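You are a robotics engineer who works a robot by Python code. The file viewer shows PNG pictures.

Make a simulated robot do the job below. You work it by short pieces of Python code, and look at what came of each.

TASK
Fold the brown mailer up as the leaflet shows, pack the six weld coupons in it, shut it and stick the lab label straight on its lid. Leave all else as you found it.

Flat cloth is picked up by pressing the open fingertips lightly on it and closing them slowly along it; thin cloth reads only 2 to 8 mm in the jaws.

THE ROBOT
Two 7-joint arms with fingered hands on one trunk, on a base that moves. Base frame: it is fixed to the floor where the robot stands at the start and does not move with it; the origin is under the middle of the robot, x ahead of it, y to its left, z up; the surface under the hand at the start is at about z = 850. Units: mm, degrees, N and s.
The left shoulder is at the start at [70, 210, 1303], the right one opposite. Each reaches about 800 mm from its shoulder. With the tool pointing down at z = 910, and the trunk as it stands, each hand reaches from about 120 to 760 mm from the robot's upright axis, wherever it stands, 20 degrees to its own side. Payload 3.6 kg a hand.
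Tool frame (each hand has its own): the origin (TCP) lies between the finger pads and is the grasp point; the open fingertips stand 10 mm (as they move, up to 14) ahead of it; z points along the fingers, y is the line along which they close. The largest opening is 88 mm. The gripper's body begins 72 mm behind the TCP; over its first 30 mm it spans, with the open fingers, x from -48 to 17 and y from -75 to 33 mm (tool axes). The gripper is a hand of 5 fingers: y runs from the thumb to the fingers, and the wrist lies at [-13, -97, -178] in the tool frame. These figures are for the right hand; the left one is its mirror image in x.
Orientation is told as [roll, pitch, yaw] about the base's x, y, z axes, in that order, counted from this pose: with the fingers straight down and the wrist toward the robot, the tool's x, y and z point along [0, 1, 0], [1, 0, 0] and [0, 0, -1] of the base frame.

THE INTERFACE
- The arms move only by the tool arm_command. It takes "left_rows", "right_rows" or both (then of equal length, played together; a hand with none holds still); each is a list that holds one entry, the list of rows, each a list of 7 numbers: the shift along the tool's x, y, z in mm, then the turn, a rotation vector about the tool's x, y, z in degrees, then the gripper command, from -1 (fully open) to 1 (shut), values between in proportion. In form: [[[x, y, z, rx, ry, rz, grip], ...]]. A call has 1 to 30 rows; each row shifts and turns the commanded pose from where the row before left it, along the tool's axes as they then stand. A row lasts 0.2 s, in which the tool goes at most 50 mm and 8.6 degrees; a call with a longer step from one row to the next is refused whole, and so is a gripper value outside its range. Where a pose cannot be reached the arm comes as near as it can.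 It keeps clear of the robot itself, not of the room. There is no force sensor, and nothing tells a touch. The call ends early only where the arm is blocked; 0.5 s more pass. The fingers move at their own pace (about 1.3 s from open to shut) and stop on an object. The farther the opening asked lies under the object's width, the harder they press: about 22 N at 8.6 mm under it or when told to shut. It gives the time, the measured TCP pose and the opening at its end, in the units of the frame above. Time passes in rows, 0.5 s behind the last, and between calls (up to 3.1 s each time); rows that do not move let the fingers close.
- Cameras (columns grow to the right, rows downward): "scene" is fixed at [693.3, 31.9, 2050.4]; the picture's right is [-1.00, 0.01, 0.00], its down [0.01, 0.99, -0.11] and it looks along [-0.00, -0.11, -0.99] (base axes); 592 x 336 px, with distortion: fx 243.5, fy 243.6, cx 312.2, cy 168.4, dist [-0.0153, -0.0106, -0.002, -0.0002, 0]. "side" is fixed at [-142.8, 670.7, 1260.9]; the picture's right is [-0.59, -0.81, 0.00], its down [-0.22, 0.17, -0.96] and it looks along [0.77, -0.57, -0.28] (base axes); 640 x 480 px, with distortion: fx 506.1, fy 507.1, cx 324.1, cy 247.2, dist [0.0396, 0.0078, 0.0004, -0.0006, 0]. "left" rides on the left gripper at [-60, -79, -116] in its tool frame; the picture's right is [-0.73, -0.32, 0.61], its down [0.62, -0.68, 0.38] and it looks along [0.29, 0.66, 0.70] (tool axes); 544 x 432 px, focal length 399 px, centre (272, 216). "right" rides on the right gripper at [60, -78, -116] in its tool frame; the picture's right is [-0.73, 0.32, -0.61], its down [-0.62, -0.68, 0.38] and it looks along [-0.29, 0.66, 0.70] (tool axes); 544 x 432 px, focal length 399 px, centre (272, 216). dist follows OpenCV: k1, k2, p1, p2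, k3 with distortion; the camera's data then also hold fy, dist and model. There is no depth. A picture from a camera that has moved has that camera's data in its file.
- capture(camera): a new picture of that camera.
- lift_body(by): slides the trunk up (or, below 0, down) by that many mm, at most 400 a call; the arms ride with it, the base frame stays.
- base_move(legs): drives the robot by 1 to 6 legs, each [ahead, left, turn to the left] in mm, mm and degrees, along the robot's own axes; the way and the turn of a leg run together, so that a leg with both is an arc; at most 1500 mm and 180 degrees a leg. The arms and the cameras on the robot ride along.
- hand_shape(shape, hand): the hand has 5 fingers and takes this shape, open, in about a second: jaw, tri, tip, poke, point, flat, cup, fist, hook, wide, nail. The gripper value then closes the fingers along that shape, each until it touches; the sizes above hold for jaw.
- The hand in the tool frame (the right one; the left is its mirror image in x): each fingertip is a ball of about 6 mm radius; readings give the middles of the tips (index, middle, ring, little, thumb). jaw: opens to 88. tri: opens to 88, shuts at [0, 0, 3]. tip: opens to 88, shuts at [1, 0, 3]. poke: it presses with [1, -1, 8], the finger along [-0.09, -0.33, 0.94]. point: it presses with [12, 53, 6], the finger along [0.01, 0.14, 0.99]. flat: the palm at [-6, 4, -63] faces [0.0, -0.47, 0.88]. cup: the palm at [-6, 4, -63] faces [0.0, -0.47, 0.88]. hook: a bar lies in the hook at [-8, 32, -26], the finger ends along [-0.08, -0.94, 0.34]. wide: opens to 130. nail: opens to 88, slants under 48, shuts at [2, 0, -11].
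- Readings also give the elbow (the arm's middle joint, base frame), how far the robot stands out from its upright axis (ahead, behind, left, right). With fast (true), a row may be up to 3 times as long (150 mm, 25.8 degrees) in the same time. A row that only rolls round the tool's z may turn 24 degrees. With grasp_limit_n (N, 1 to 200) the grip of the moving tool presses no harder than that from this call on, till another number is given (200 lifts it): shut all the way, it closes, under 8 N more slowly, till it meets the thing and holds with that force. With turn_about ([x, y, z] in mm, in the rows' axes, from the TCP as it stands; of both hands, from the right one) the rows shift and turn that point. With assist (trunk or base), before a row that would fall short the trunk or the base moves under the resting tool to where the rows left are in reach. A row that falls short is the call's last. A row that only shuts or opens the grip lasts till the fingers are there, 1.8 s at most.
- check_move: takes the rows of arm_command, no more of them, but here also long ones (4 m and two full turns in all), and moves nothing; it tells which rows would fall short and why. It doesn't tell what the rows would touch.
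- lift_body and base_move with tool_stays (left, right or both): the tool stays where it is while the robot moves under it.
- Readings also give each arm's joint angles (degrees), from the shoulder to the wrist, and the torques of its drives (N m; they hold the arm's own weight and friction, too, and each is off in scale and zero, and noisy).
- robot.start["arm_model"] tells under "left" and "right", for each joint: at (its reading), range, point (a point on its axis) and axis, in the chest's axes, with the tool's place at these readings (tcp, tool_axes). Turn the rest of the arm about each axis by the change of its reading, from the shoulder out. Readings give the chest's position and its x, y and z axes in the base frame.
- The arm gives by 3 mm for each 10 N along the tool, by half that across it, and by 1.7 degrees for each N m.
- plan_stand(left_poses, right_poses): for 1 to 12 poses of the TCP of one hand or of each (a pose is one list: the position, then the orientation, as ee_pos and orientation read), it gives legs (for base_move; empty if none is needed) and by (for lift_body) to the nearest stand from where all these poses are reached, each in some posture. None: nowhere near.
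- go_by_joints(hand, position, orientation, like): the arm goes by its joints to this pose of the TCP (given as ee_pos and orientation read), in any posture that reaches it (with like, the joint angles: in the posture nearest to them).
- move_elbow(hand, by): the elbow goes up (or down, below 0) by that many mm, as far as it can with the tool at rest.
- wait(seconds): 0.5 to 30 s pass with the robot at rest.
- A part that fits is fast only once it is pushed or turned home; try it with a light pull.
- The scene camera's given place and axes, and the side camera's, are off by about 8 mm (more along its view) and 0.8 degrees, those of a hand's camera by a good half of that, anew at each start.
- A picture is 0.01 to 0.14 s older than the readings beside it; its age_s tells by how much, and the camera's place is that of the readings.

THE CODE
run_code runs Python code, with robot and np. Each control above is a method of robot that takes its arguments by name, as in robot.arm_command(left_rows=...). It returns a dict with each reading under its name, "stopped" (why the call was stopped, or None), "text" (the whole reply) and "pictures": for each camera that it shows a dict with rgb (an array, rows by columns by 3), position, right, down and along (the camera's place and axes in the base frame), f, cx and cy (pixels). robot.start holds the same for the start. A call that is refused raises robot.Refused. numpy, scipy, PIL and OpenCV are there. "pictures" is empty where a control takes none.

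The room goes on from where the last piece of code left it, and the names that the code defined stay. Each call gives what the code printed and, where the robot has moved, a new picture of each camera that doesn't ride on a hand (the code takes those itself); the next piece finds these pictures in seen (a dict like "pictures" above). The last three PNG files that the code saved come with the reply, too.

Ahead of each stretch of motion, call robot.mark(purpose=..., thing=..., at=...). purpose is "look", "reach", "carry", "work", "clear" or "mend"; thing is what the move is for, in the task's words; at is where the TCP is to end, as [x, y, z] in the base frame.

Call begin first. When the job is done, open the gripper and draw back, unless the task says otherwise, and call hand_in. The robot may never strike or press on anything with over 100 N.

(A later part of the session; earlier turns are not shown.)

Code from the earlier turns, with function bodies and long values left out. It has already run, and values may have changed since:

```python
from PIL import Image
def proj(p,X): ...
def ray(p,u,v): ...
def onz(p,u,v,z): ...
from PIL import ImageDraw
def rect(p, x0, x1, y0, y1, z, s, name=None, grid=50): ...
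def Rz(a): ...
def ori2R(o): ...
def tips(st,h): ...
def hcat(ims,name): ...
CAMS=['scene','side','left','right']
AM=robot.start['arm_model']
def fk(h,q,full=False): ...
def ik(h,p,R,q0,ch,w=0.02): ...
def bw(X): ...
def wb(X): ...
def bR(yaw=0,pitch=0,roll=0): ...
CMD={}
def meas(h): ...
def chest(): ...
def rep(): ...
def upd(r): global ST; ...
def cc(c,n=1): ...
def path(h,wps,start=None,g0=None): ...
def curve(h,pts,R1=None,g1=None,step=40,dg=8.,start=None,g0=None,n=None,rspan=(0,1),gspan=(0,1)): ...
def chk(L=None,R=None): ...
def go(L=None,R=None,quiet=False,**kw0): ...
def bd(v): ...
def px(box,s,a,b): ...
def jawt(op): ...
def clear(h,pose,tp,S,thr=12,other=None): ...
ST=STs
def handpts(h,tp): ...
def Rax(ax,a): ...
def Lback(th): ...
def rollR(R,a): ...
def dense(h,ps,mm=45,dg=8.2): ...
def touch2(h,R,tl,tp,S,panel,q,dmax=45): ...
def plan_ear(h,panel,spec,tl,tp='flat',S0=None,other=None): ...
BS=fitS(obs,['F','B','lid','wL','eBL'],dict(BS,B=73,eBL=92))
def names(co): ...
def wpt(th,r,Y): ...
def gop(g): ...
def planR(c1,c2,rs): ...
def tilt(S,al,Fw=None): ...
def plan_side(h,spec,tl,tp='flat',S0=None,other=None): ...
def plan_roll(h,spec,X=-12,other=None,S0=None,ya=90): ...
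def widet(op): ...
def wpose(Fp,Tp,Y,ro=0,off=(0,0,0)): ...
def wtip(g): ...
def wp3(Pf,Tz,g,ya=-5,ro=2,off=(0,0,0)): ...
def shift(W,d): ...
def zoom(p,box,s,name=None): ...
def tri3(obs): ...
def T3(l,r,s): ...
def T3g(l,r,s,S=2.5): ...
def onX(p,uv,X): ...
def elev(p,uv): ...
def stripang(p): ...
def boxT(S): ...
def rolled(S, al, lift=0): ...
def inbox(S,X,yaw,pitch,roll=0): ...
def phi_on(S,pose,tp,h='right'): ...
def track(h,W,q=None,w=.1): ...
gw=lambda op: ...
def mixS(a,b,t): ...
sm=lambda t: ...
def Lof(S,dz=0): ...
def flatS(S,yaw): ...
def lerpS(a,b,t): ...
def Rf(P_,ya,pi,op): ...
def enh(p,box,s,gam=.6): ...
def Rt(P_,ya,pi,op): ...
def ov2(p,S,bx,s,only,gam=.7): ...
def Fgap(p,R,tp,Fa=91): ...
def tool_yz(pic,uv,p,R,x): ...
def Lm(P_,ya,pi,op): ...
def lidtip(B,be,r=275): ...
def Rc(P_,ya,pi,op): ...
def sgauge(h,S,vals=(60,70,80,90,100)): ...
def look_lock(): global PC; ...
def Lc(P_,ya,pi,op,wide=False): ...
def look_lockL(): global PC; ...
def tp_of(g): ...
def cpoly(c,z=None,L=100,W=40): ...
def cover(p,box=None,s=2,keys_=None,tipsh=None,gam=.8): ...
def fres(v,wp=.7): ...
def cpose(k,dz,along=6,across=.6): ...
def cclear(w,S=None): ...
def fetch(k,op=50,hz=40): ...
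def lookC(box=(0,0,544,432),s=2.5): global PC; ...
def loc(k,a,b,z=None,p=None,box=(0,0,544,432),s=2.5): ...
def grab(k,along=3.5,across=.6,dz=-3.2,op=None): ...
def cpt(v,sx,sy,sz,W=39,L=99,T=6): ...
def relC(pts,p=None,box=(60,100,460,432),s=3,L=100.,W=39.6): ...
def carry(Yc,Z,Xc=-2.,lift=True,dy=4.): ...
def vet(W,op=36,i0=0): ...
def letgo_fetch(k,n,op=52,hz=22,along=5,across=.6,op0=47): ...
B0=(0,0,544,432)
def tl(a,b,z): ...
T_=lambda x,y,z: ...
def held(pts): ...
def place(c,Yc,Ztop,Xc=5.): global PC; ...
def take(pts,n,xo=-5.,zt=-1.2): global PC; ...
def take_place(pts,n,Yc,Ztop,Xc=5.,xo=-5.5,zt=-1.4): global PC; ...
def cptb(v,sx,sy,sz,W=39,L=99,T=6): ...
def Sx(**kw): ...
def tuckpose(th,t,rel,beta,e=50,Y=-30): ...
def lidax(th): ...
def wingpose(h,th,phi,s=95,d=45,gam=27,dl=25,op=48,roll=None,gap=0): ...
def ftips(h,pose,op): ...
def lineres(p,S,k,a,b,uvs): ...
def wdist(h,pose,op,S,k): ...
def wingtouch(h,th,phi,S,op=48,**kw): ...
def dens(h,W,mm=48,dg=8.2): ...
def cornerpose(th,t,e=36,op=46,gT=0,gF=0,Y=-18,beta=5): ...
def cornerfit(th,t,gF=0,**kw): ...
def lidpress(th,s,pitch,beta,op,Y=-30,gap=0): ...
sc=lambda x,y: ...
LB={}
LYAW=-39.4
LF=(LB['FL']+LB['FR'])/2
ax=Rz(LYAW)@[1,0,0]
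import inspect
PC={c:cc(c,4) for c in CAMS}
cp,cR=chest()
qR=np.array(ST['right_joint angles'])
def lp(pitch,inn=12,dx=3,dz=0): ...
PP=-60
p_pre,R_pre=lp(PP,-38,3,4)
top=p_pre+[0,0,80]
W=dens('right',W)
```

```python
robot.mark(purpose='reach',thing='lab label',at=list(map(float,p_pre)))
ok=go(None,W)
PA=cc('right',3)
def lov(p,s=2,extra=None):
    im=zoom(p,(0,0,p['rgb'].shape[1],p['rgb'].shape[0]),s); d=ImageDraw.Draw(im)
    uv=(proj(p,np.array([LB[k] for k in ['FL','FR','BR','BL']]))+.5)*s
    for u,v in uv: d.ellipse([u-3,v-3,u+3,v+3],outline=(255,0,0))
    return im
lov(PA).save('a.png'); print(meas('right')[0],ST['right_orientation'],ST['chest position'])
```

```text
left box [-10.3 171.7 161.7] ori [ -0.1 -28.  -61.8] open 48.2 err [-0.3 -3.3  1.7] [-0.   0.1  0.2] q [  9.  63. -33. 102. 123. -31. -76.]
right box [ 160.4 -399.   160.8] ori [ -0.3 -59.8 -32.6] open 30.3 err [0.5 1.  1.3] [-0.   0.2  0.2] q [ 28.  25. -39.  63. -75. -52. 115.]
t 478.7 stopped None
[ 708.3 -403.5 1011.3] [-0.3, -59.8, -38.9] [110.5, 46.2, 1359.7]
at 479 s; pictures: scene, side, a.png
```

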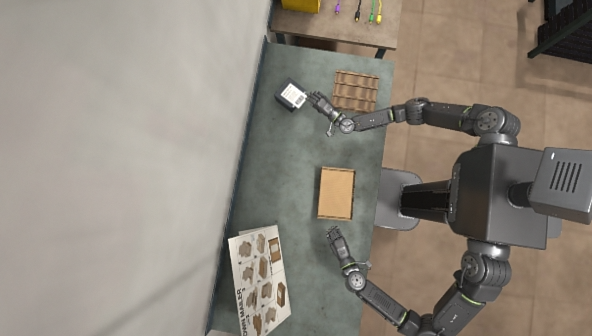

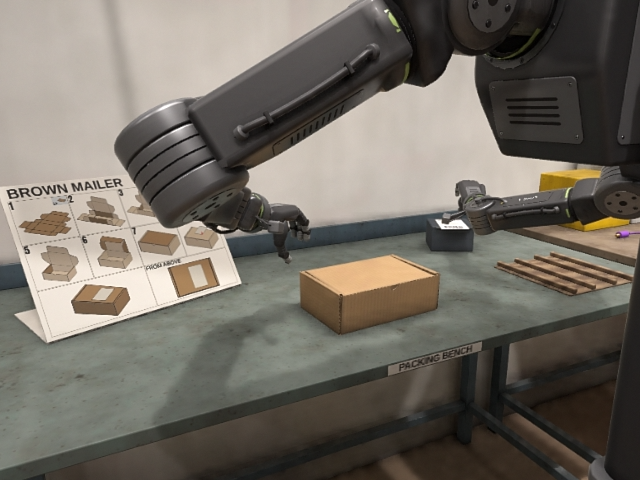

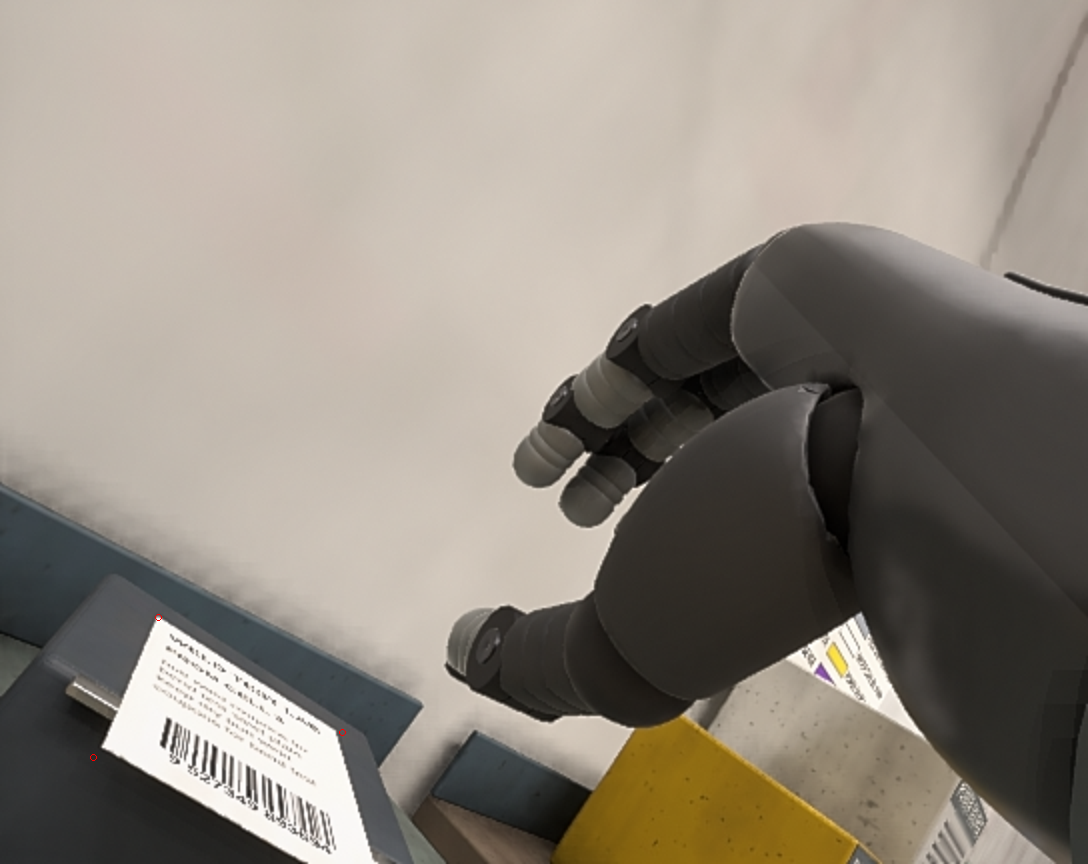

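```python
robot.mark(purpose='reach',thing='lab label',at=list(map(float,p_pre)))
r=upd(robot.lift_body(by=-80,tool_stays='left'))
print(r['text'][:900])
CMD['right']=(CMD['right'][0]+[0,0,-80],CMD['right'][1]); rep()
PB=cc('right',4); lov(PB).save('a.png'); PSd=cc('side',4); zoom(PSd,(400,170,540,275),8,'b.png')
```

```text
t: 480.6
left_ee_pos: [600.9, 183.2, 1010.7]
left_orientation: [-0.1, -28.0, -68.1]
left_opening: 48.2
left_shape: wide
left_fingertips: [[-5.0, 30.2, 4.1], [9.5, 30.1, 3.2], [23.0, 29.5, 0.0], [36.0, 31.6, -9.9], [-0.3, -32.1, 2.6]]
left_joint angles: [15.5, 73.0, -34.3, 112.0, 123.4, -29.2, -63.8]
left_joint torques: [7.9, 9.6, 5.82, 0.89, 0.45, 0.25, 0.07]
left_elbow: [313.3, 513.5, 1185.7]
right_ee_pos: [708.4, -402.8, 931.0]
right_orientation: [-0.4, -59.8, -38.8]
right_opening: 30.3
right_shape: wide
right_fingertips: [[4.9, 20.8, 2.7], [-9.0, 21.9, 3.2], [-23.0, 21.4, 0.0], [-35.2, 23.4, -10.9], [-0.1, -21.2, 3.2]]
right_joint angles: [27.5, 24.4, -39.0, 62.4, -74.8, -52.2, 115.1]
right_joint torques: [11.63, 3.06, 3.12, 4.37, -0.54, -0.29, 0.05]
right_elbow: [268.1, -308.9, 1036.6]
trunk travel left (down, up): [-815.0, 125.0]
robot x, y, heading: [106.4, 47.4, -10.4]
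stands out:
left box [-11.1 172.3 160.2] ori [ -0.1 -28.  -61.8] open 48.2 err [-1.1 -2.7  0.2] [-0.   0.1  0.2] q [ 16.  73. -34. 112. 123. -29. -64.]
right box [ 160.4 -398.3   80.5] ori [ -0.4 -59.8 -32.5] open 30.3 err [0.5 1.7 1. ] [-0.1  0.3  0.3] q [ 28.  24. -39.  62. -75. -52. 115.]
t 480.6 stopped None
at 481 s; pictures: scene, side, a.png, b.png
```

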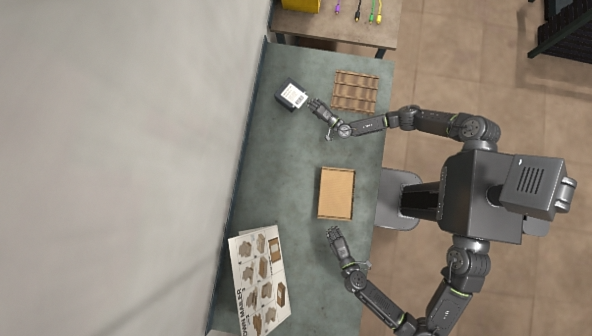

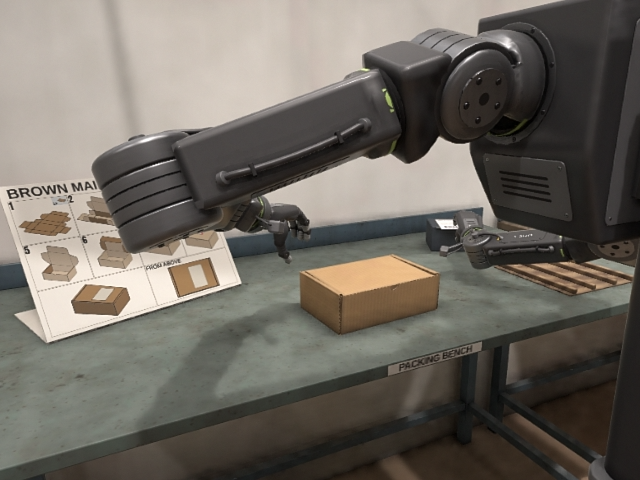

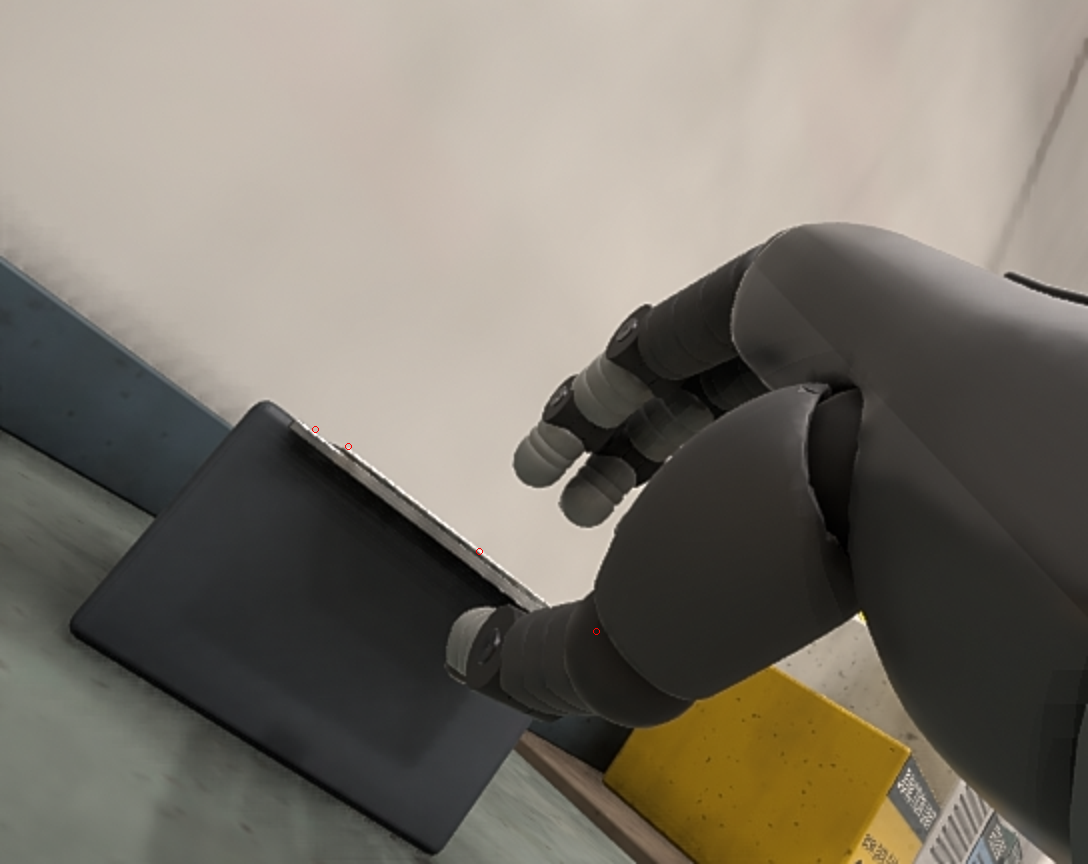

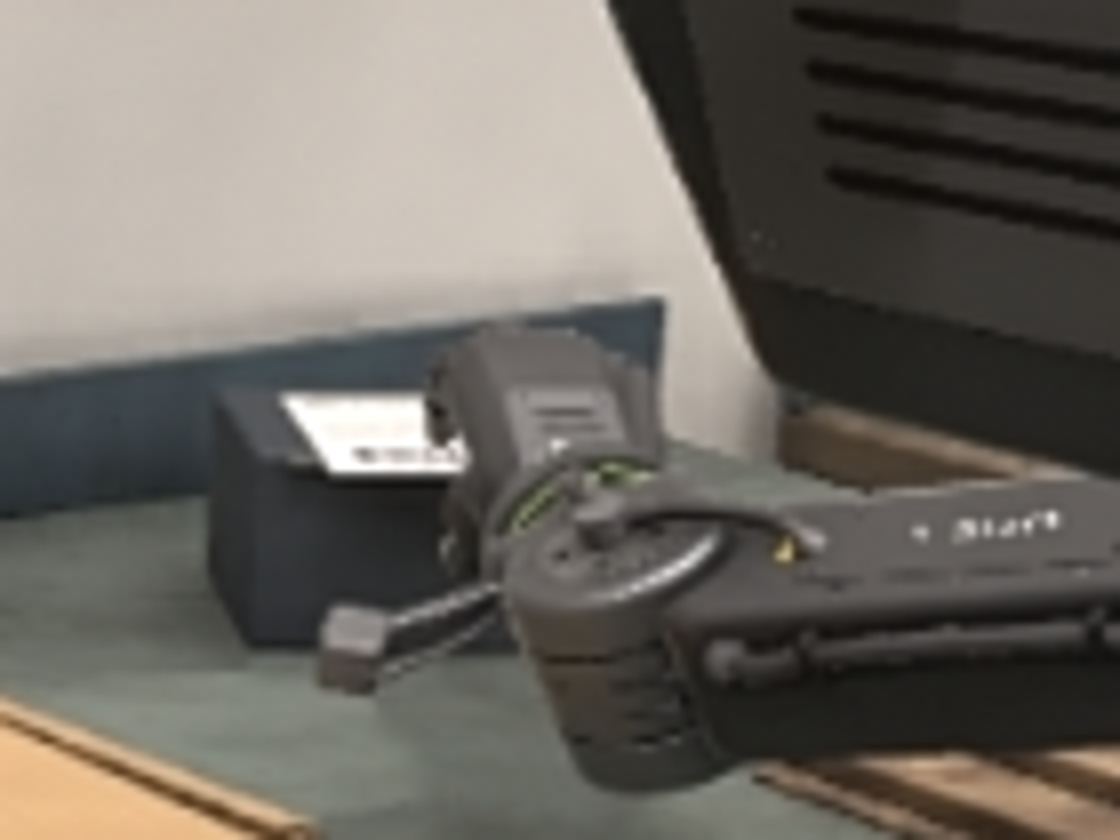

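```python
print(PA['position'],PB['position'])
b1=(120,180,300,320); enh(PB,b1,7,.8).save('a.png')
b2=(20,290,220,432); enh(PA,b2,7,1).save('b.png')
```

```text
[ 631.8 -268.2  997.8] [ 632.1 -268.7  916.4]
at 481 s; pictures: a.png, b.png
```

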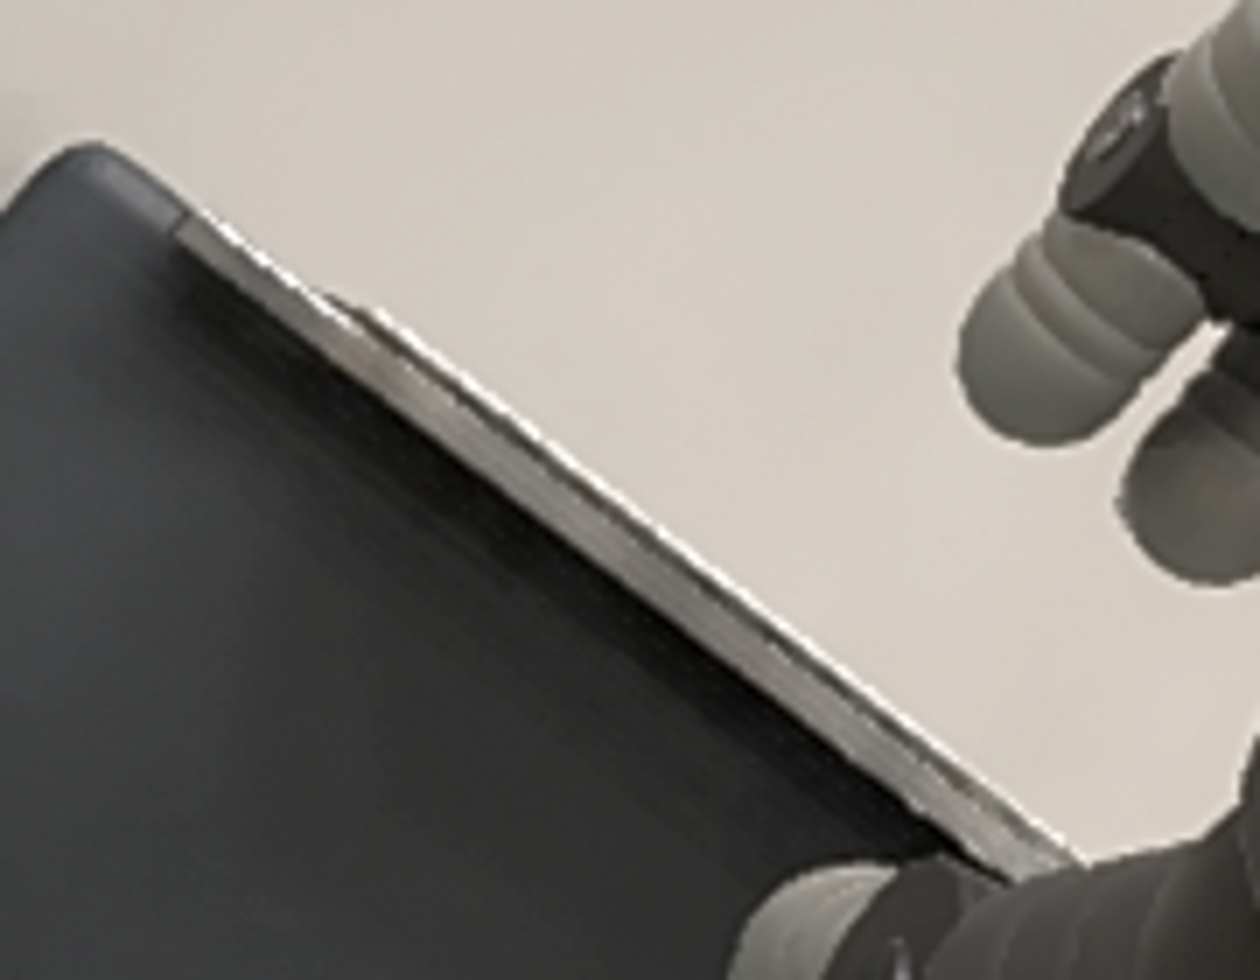

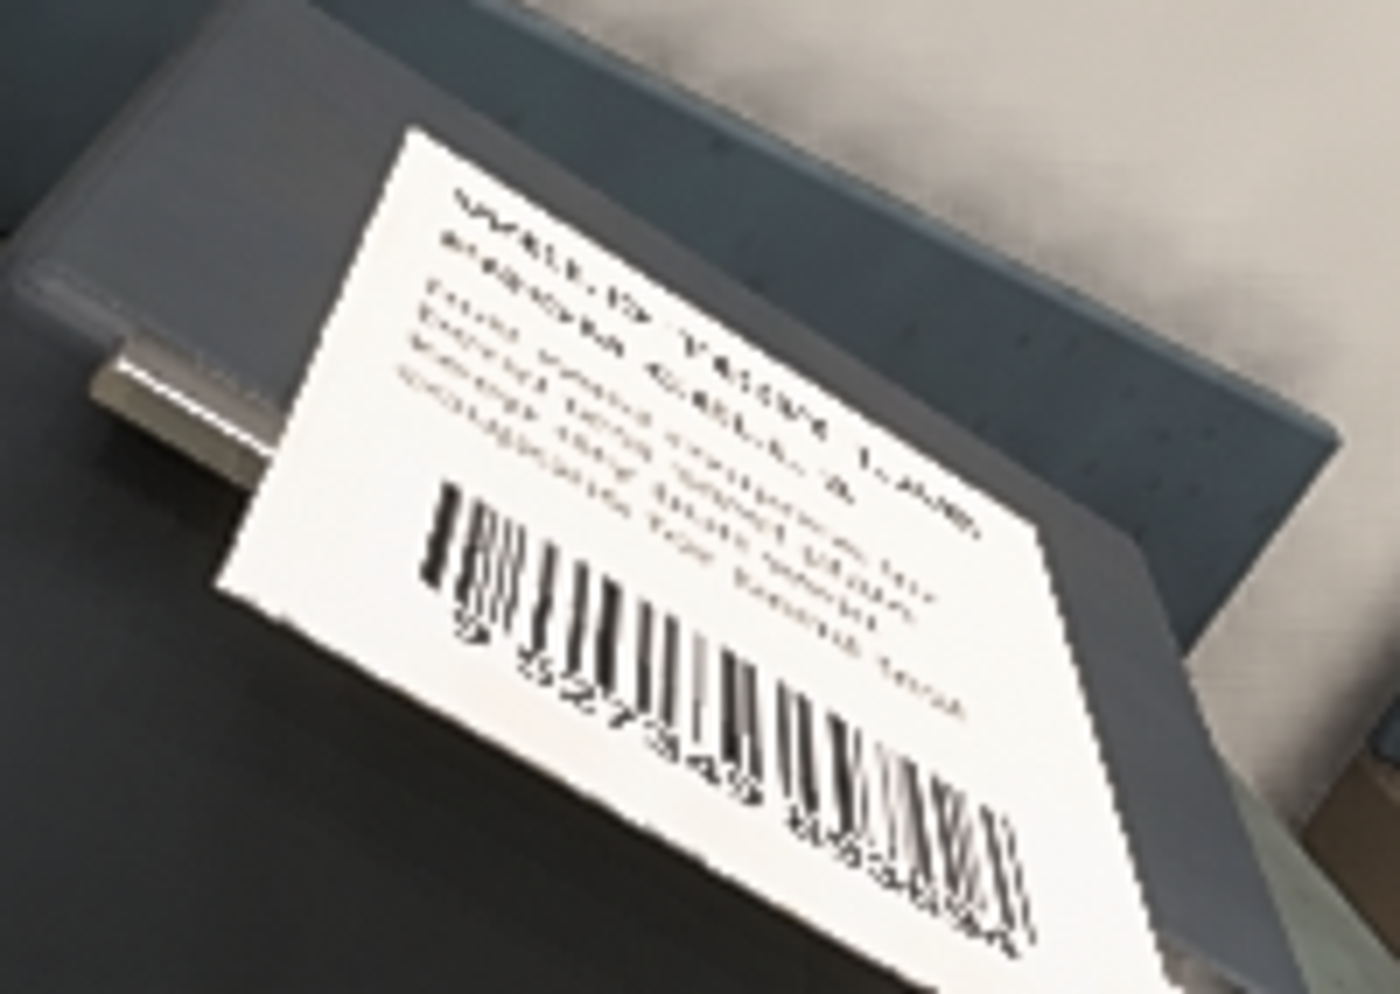

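```python
FLa=px(b2,7,216,582); FLb=px(b1,7,376,308)
X,res=tri3([(PA,FLa),(PB,FLb)]); print(X,res)
X2,res=tri3([(PA,px(b2,7,92,385)),(PB,px(b1,7,183,222))]); print('bar',X2,res)
for z in [922,924,926]:
    P={k:onz(PA,*px(b2,7,*uv),z) for k,uv in dict(FL=(216,582),BL=(413,127),BR=(1035,526),f2=(925,988),r2=(1178,988)).items()}
    an=lambda a,b: np.degrees(np.arctan2(*(P[b]-P[a])[[1,0]]))
    print(z,{k:v.round(1) for k,v in P.items()},'len',np.linalg.norm(P['FL']-P['BL']).round(1),'w',np.linalg.norm(P['BL']-P['BR']).round(1),'ang',an('FL','BL').round(1),an('r2','BR').round(1),(an('BR','BL')-90).round(1),(an('f2','FL')-90).round(1))
# z of the near edge along its length in PB
for uv in [(376,310),(700,572),(1075,858)]:
    r=ray(PB,*px(b1,7,*uv)); o=PB['position']; t=((X-o)@ax)/(r@ax); print((o+r*t).round(1))
```

```text
[593.   10.7 900.5] [-10050.4 -10372.6 -10173.2 -10223.5]
bar [593.   10.7 900.5] [-10032.6 -10344.5 -10145.6 -10211.2]
922 {'FL': array([ 769.9, -411.6,  922. ]), 'BL': array([ 863.6, -488.7,  922. ]), 'BR': array([ 813.5, -552.1,  922. ]), 'f2': array([ 735.5, -454.7,  922. ]), 'r2': array([ 737.1, -490.9,  922. ])} len 121.4 w 80.8 ang -39.5 -38.7 -38.3 -38.6
924 {'FL': array([ 766.3, -407.8,  924. ]), 'BL': array([ 857.5, -482.9,  924. ]), 'BR': array([ 808.7, -544.6,  924. ]), 'f2': array([ 732.8, -449.8,  924. ]), 'r2': array([ 734.3, -485. ,  924. ])} len 118.2 w 78.7 ang -39.5 -38.7 -38.3 -38.6
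926 {'FL': array([ 762.6, -404. ,  926. ]), 'BL': array([ 851.4, -477.1,  926. ]), 'BR': array([ 803.9, -537.1,  926. ]), 'f2': array([ 730. , -444.8,  926. ]), 'r2': array([ 731.5, -479.1,  926. ])} len 115.0 w 76.6 ang -39.5 -38.7 -38.3 -38.6
[ 487.1 -118.1  907.6]
[507.  -93.9 908.1]
[531.8 -63.7 907.8]
at 481 s; pictures: none, as the robot has not moved
```

```python
def triL(obs):
    A=np.zeros((3,3)); b=np.zeros(3)
    for p,uv in obs:
        r=ray(p,*uv); r=r/np.linalg.norm(r); M=np.eye(3)-np.outer(r,r); A+=M; b+=M@p['position']
    X=np.linalg.solve(A,b); return X,np.concatenate([proj(p,X)-uv for p,uv in obs]).round(1)
X,res=triL([(PA,FLa),(PB,FLb)]); print(X,res)
X2,res=triL([(PA,px(b2,7,92,385)),(PB,px(b1,7,183,222))]); print('bar',X2,res)
for uv in [(376,310),(700,572),(1075,858)]:
    r=ray(PB,*px(b1,7,*uv)); o=PB['position']; t=((X-o)@ax)/(r@ax); print((o+r*t).round(1))
# in the present tool frame
pm,Rm_=meas('right'); 
lft=np.array([-ax[1],ax[0],0])
print('corner rel. TCP along/left/up',(X-pm)@ax,(X-pm)@lft,(X-pm)[2])
print('cam in tool',(PB['position']-pm)@Rm_, (PB['raw']['position']-pm)@Rm_)
```

```text
[ 765.1 -406.7  924.6] [ 0.2  0.2 -0.2 -0.2]
bar [ 791.4 -412.8  922. ] [ 0.2  0.1 -0.2 -0.1]
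[ 764.9 -406.9  924.5]
[ 746.7 -429.1  924. ]
[ 724.  -456.7  924.3]
corner rel. TCP along/left/up 46.26801013101796 32.95747166807303 -6.37809637771079
cam in tool [  55.8  -84.8 -117.1] [  60.6  -78.9 -115.1]
at 481 s; pictures: none, as the robot has not moved
```

```python
LYAW=-39.0; ax=np.array([np.cos(np.radians(LYAW)),np.sin(np.radians(LYAW)),0]); lft=np.array([-ax[1],ax[0],0])
FLc=np.array([762.5,-404.2,924.4]); LF=FLc-lft*38.3
LB=dict(FL=FLc,FR=FLc-lft*76.6,BR=FLc-lft*76.6+ax*114.5,BL=FLc+ax*114.5)
PP=-62
p_pin,R_pin=lp(PP,12,3,1.8)
off=np.array([0.6,1.3,1.1]); R_c=Rz(-0.4)@R_pin
W=path('right',[(p_pin-off-ax*22,R_c,gw(26),-2),(p_pin-off,R_c,gw(22),-2)])
print(chk(None,W)['text'][:30], clear('right',W[-1][:2],jawt(22),BS,45))
robot.mark(purpose='reach',thing='lab label',at=list(map(float,p_pin)))
go(None,W)
PD=cc('right',4); lov(PD).save('a.png'); print(p_pin,meas('right')[0],ST['right_orientation'],tips(ST,'right'))
zoom(cc('scene',4),(270,70,340,130),14,'b.png')
```

```text
4 rows: every row is in reach
right fingertips at the last pose, as now bent (base frame): [[763.0, -443.0, 943.0], [754.0, -454.0, 943.0], [743.0, -463.0, 944.0], [729.0, -467.0, 951.0], [744.0, -435.0, 906.0]]
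every row is in reach
right fi table:wrist 33,cam 39
left box [-11.2 172.2 159.9] ori [ -0.1 -28.  -61.8] open 48.2 err [-1.2 -2.8 -0.1] [-0.   0.1  0.2] q [ 15.  73. -34. 112. 124. -29. -64.]
right box [ 204.5 -429.6   75.6] ori [ -0.9 -61.7 -32. ] open 21.8 err [-0.4  1.7  1. ] [-0.2  0.5  0.3] q [ 40.  19. -44.  36. -85. -49. 134.]
t 482.8 stopped None
[ 749.6 -439.2  926.2] [ 748.8 -438.8  926.1] [-0.9, -61.7, -38.3] [[ 760.  -441.   939.5]
 [ 751.1 -452.4  940. ]
 [ 740.6 -461.5  942.2]
 [ 725.9 -465.2  948.4]
 [ 743.9 -435.4  908.3]]
at 483 s; pictures: scene, side, a.png, b.png
```

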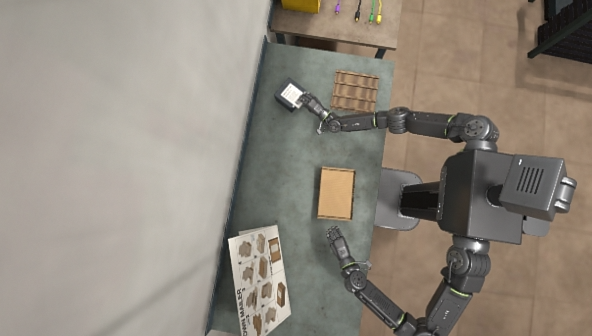

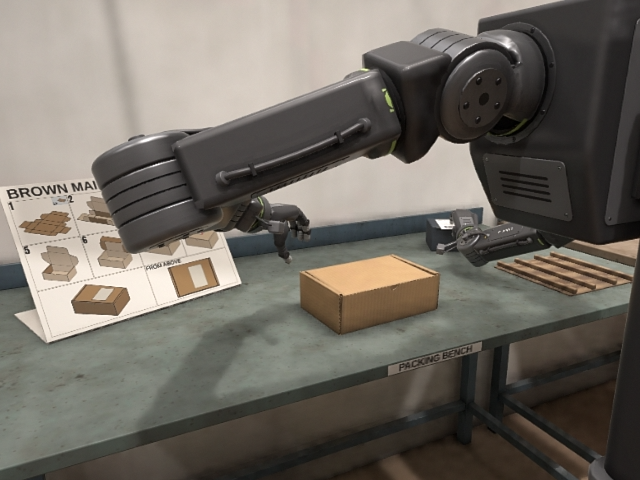

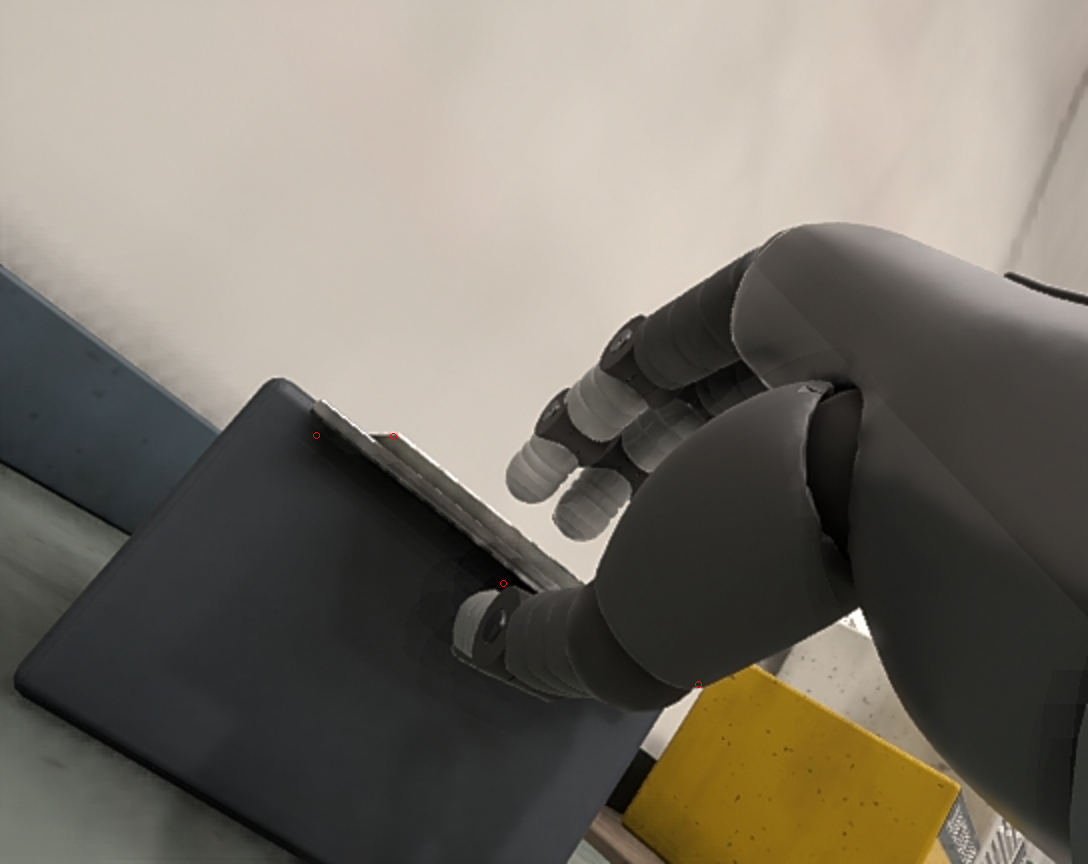

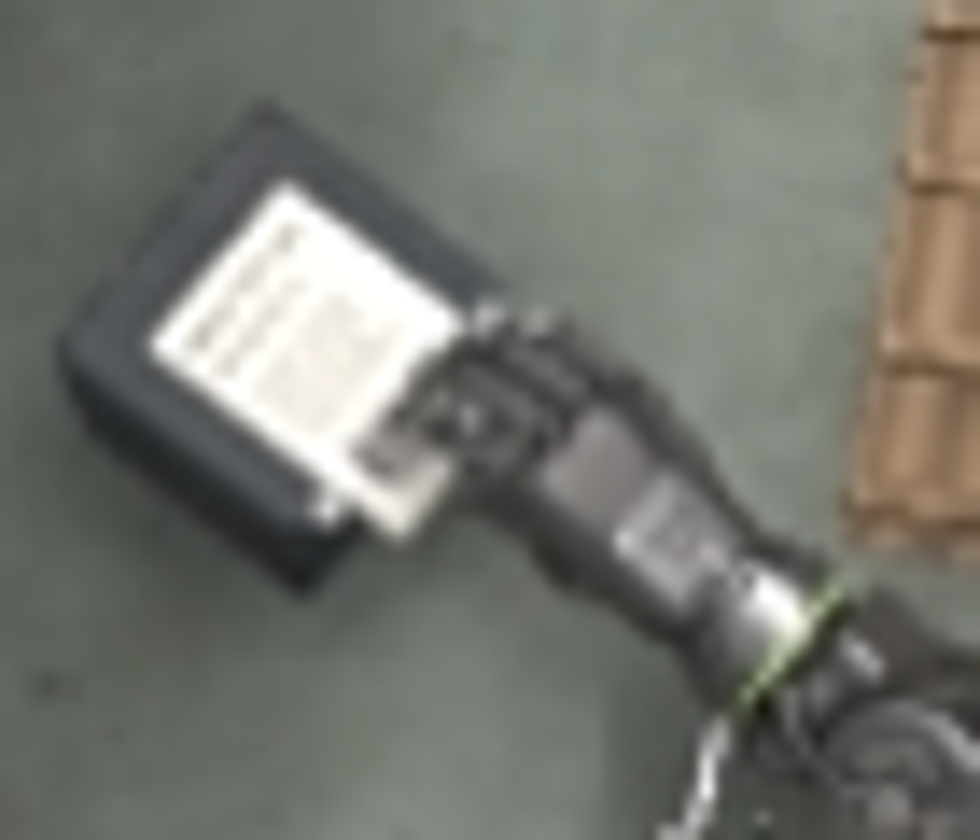

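```python
robot.mark(purpose='reach',thing='lab label',at=list(map(float,p_pin)))
W=path('right',[(None,None,1.0,-3),(None,None,1.0,-2)])
go(None,W,grasp_limit_n=10)
PE=cc('right',4); lov(PE).save('a.png'); print(meas('right')[0],ST['right_orientation'],ST['right_fingertips'],tips(ST,'right'))
hcat([zoom(cc('scene',4),(270,70,340,130),10),zoom(cc('side',4),(410,195,490,265),9)],'b.png')
```

```text
left box [-11.1 172.3 159.8] ori [ -0.1 -28.  -61.8] open 48.2 err [-1.1 -2.7 -0.2] [-0.   0.1  0.2] q [ 16.  73. -34. 112. 124. -29. -64.]
right box [ 205.1 -428.7   75.6] ori [ -1.4 -61.9 -31.7] open 0.6 err [0.2 2.5 1. ] [-0.5  0.4  0.2] q [ 40.  19. -44.  36. -85. -49. 134.]
t 485.4 stopped None
[ 749.5 -438.   926.1] [-1.4, -61.9, -38.0] [[5.2, 5.2, 4.0], [-10.2, 5.4, 1.9], [-23.9, 3.9, 1.0], [-34.7, 1.3, -9.5], [0.0, -5.7, 1.9]] [[ 757.4 -437.7  928.7]
 [ 746.3 -448.5  930.1]
 [ 736.5 -458.2  929.3]
 [ 721.6 -459.9  932.1]
 [ 748.7 -437.4  920.2]]
at 485 s; pictures: scene, side, a.png, b.png
```

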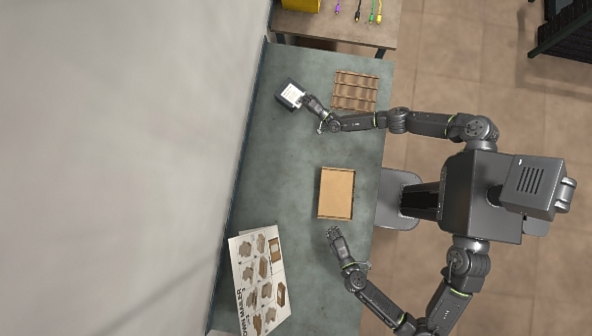

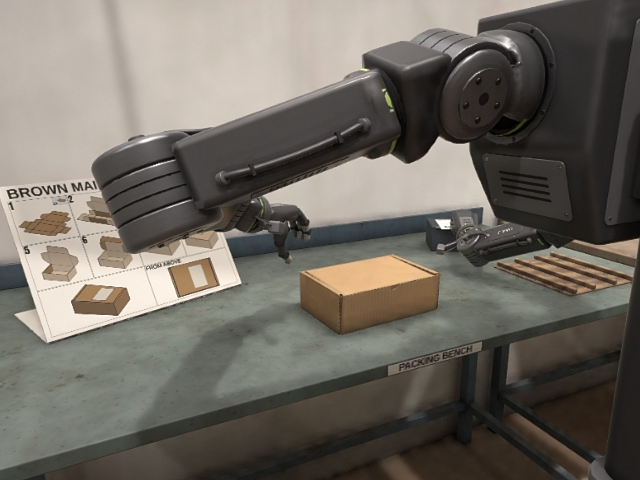

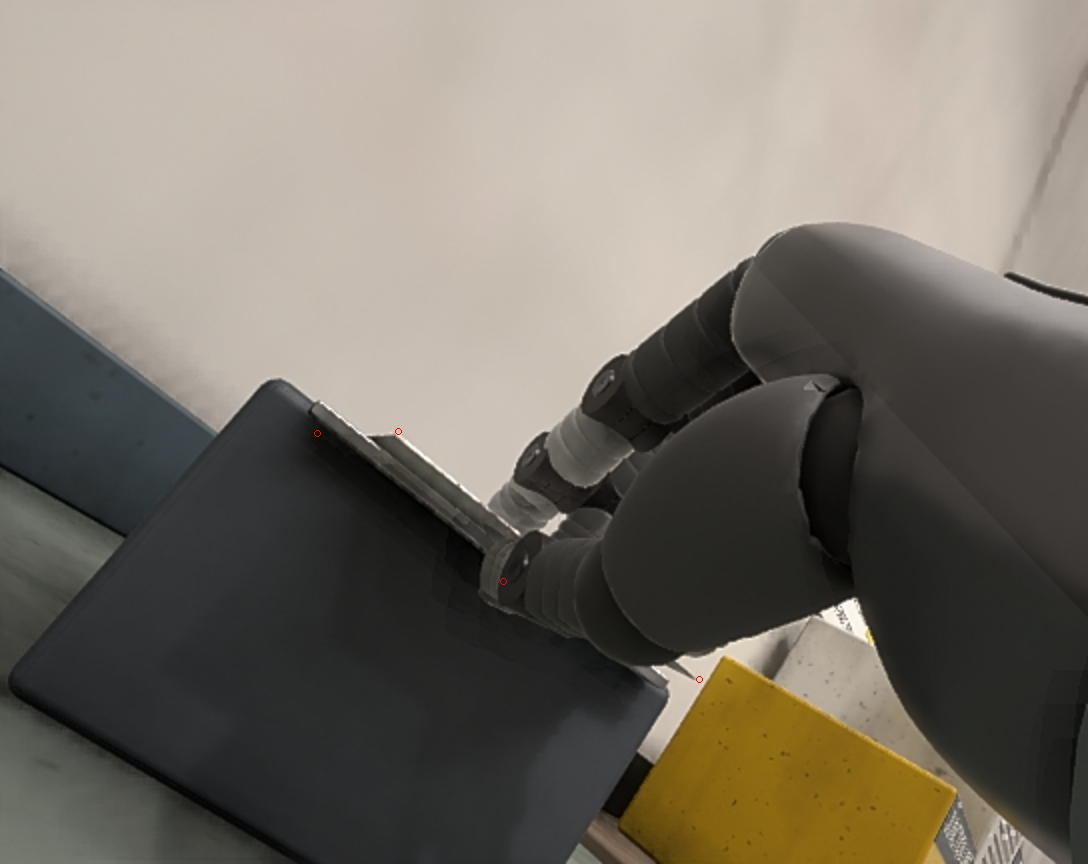

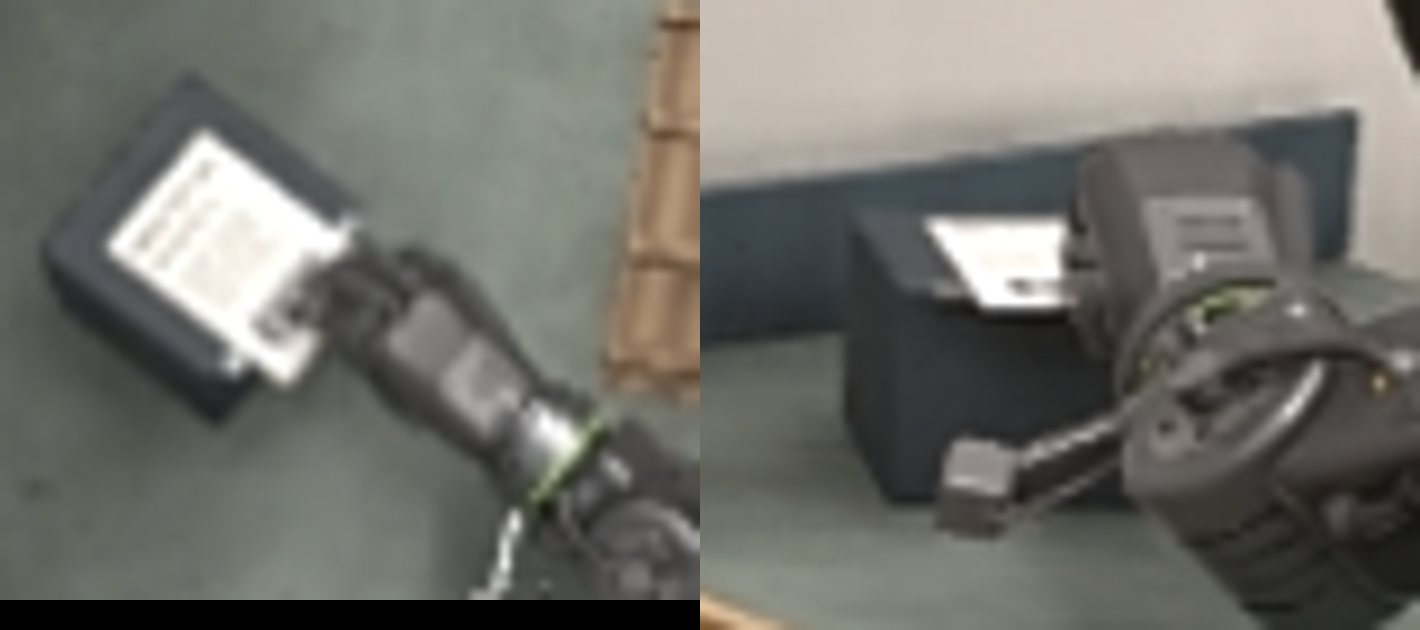

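```python
p0=CMD['right'][0].copy()
W=curve('right',[p0-ax*16+[0,0,2],p0-ax*32+[0,0,16]],n=5)
robot.mark(purpose='work',thing='lab label',at=list(map(float,W[-1][0])))
go(None,W)
PF=cc('right',4); lov(PF).save('a.png'); print(meas('right')[0],ST['right_orientation'],ST['right_fingertips'])
hcat([zoom(cc('scene',4),(270,70,340,130),10),zoom(cc('side',4),(410,195,490,265),9)],'b.png')
```

```text
left box [-11.1 172.2 159.8] ori [ -0.1 -28.  -61.8] open 48.2 err [-1.1 -2.8 -0.2] [-0.   0.1  0.2] q [ 16.  73. -34. 112. 123. -29. -64.]
right box [ 178.1 -411.7   92.7] ori [ -1.  -61.8 -31.9] open 0.0 err [0.1 2.3 2.1] [-0.3  0.4  0.3] q [ 31.  24. -40.  57. -78. -51. 119.]
t 487.0 stopped None
[ 724.5 -418.1  943.2] [-1.0, -61.8, -38.2] [[5.2, 5.2, 4.0], [-8.3, 5.2, 3.8], [-23.1, 1.9, 0.3], [-34.7, 1.3, -9.5], [0.7, -5.2, 1.4]]
at 487 s; pictures: scene, side, a.png, b.png
```

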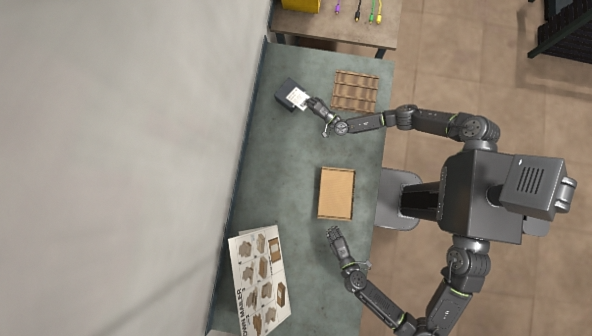

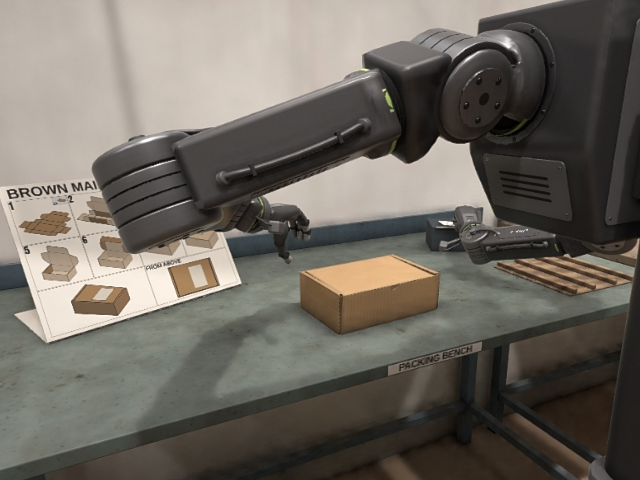

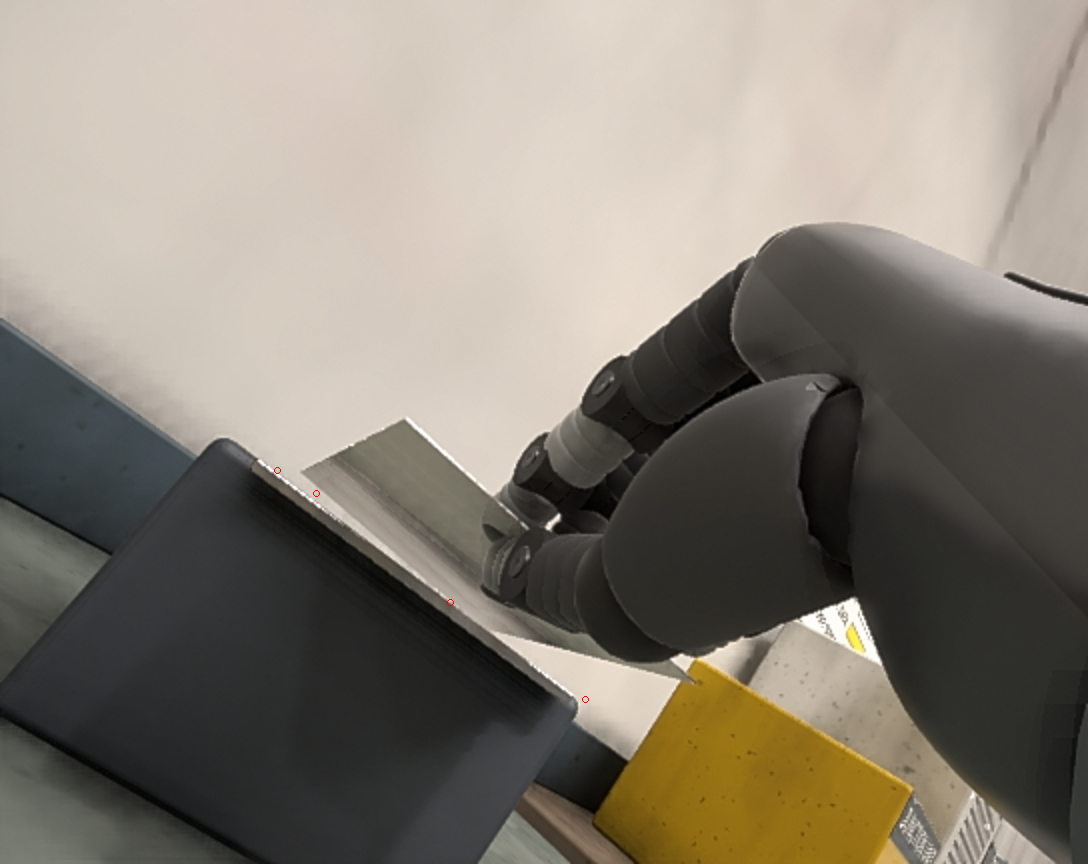

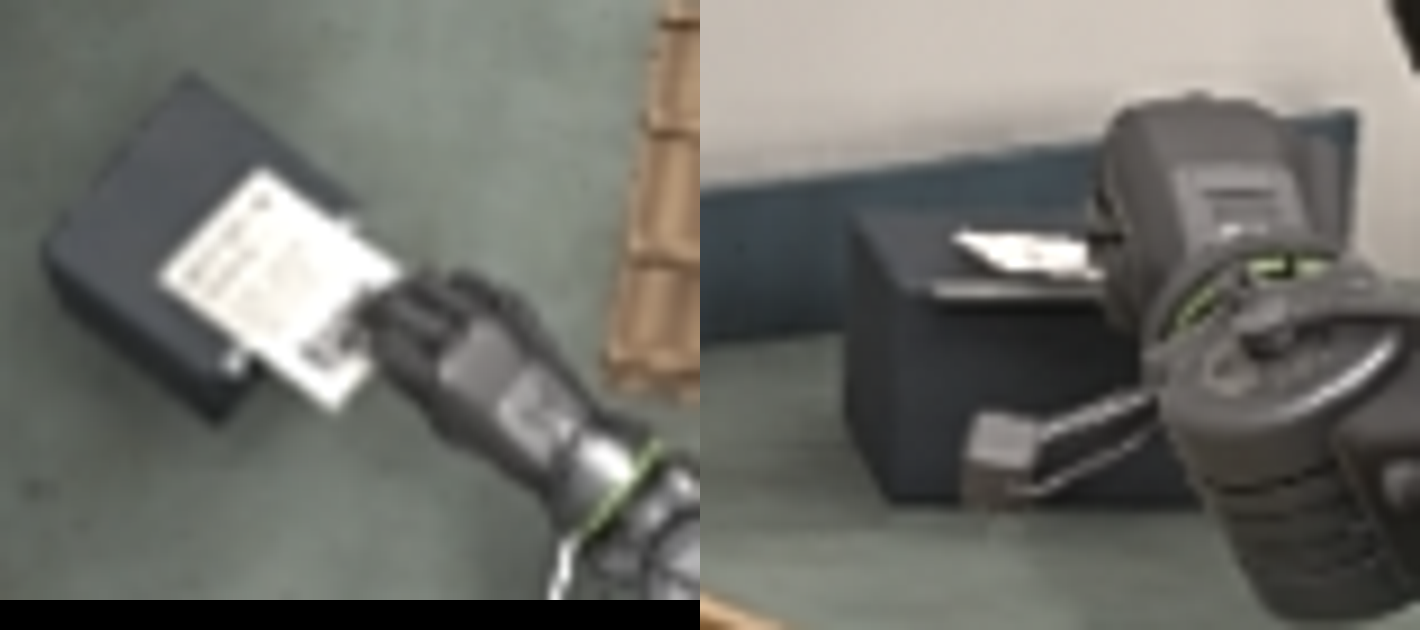

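```python
p0=CMD['right'][0].copy()
p_ab=bw((-50,-20,152)); R_ab=bR(0,-62)
W=curve('right',[p0-ax*35+[0,0,75],bw((-40,-220,185)),p_ab],R_ab,None,step=36,rspan=(.15,.95))
W=dens('right',W)
for w,t in zip(W,track('right',W)): print(wb(w[0]).round(),t,clear('right',w[:2],jawt(0),BS,40,other=(meas('left'),jawt(48))))
r=chk(None,W)
if 'every row' in r['text']:
    robot.mark(purpose='carry',thing='lab label',at=list(map(float,p_ab)))
    go(None,W)
    PC={c:cc(c,4) for c in CAMS}
    zoom(PC['side'],(270,190,490,350),6,'a.png'); hcat([zoom(PC['left'],B0,1.5),zoom(PC['right'],B0,1.5)],'b.png'); zoom(PC['scene'],(300,155,380,230),12,'c.png')
    print(ST['right_fingertips'])
```

```text
[ 160. -400.  116.] (array([ 27.,  26., -37.,  68., -73., -52., 110.]), np.float64(0.1), 29) 
[ 138. -379.  133.] (array([ 22.,  27., -35.,  79., -70., -55., 102.]), np.float64(0.1), 26) 
[ 115. -355.  144.] (array([ 17.,  28., -34.,  89., -69., -56.,  98.]), np.float64(0.1), 25) 
[  92. -330.  153.] (array([ 13.,  29., -34.,  97., -68., -56.,  94.]), np.float64(0.0), 25) 
[  71. -303.  159.] (array([  9.,  29., -34., 103., -69., -56.,  92.]), np.float64(0.0), 25) 
[  50. -275.  163.] (array([  6.,  29., -35., 109., -70., -56.,  89.]), np.float64(0.0), 25) 
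[  31. -247.  166.] (array([  3.,  28., -36., 113., -72., -56.,  87.]), np.float64(0.0), 25) 
[  13. -217.  167.] (array([  0.,  27., -38., 116., -74., -55.,  86.]), np.float64(0.0), 26) 
[  -4. -186.  167.] (array([ -1.,  25., -40., 118., -76., -54.,  85.]), np.float64(0.0), 26) 
[ -18. -154.  166.] (array([ -3.,  23., -43., 119., -79., -54.,  84.]), np.float64(0.0), 25) 
[ -30. -122.  164.] (array([ -4.,  20., -46., 119., -82., -53.,  83.]), np.float64(0.0), 25) 
[-40. -88. 161.] (array([ -4.,  18., -49., 117., -84., -52.,  83.]), np.float64(0.0), 27) 
[-47. -54. 157.] (array([ -3.,  15., -52., 115., -86., -51.,  83.]), np.float64(0.0), 29) 
[-50. -20. 152.] (array([ -3.,  10., -55., 111., -89., -51.,  83.]), np.float64(0.0), 30) 
14 rows: every row is in reach
right fingertips at the last pose, as now bent (base frame): [[547.0, 2.0, 1006.0], [544.0, -12.0, 1006.0], [539.0, -26.0, 1005.0], [528.0, -37.0, 1009.0], [540.0, -3.0, 998.0]]
left box [-11.2 172.7 159.8] ori [ -0.1 -28.  -61.7] open 48.2 err [-1.2 -2.3 -0.2] [-0.   0.1  0.3] q [ 16.  73. -34. 112. 123. -29. -64.]
right box [-48.9 -19.4 152.5] ori [ -0.7 -61.7   0.9] open 0.0 err [1.1 0.6 0.5] [-0.3  0.3  0.3] q [  4.  14. -63. 111. -84. -60.  83.]
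t 491.3 stopped None
[[5.2, 5.2, 4.0], [-9.1, 2.8, 1.8], [-23.0, 0.0, -1.0], [-34.7, 1.3, -9.5], [0.8, -4.1, 1.4]]
at 491 s; pictures: scene, side, a.png, b.png, c.png
```

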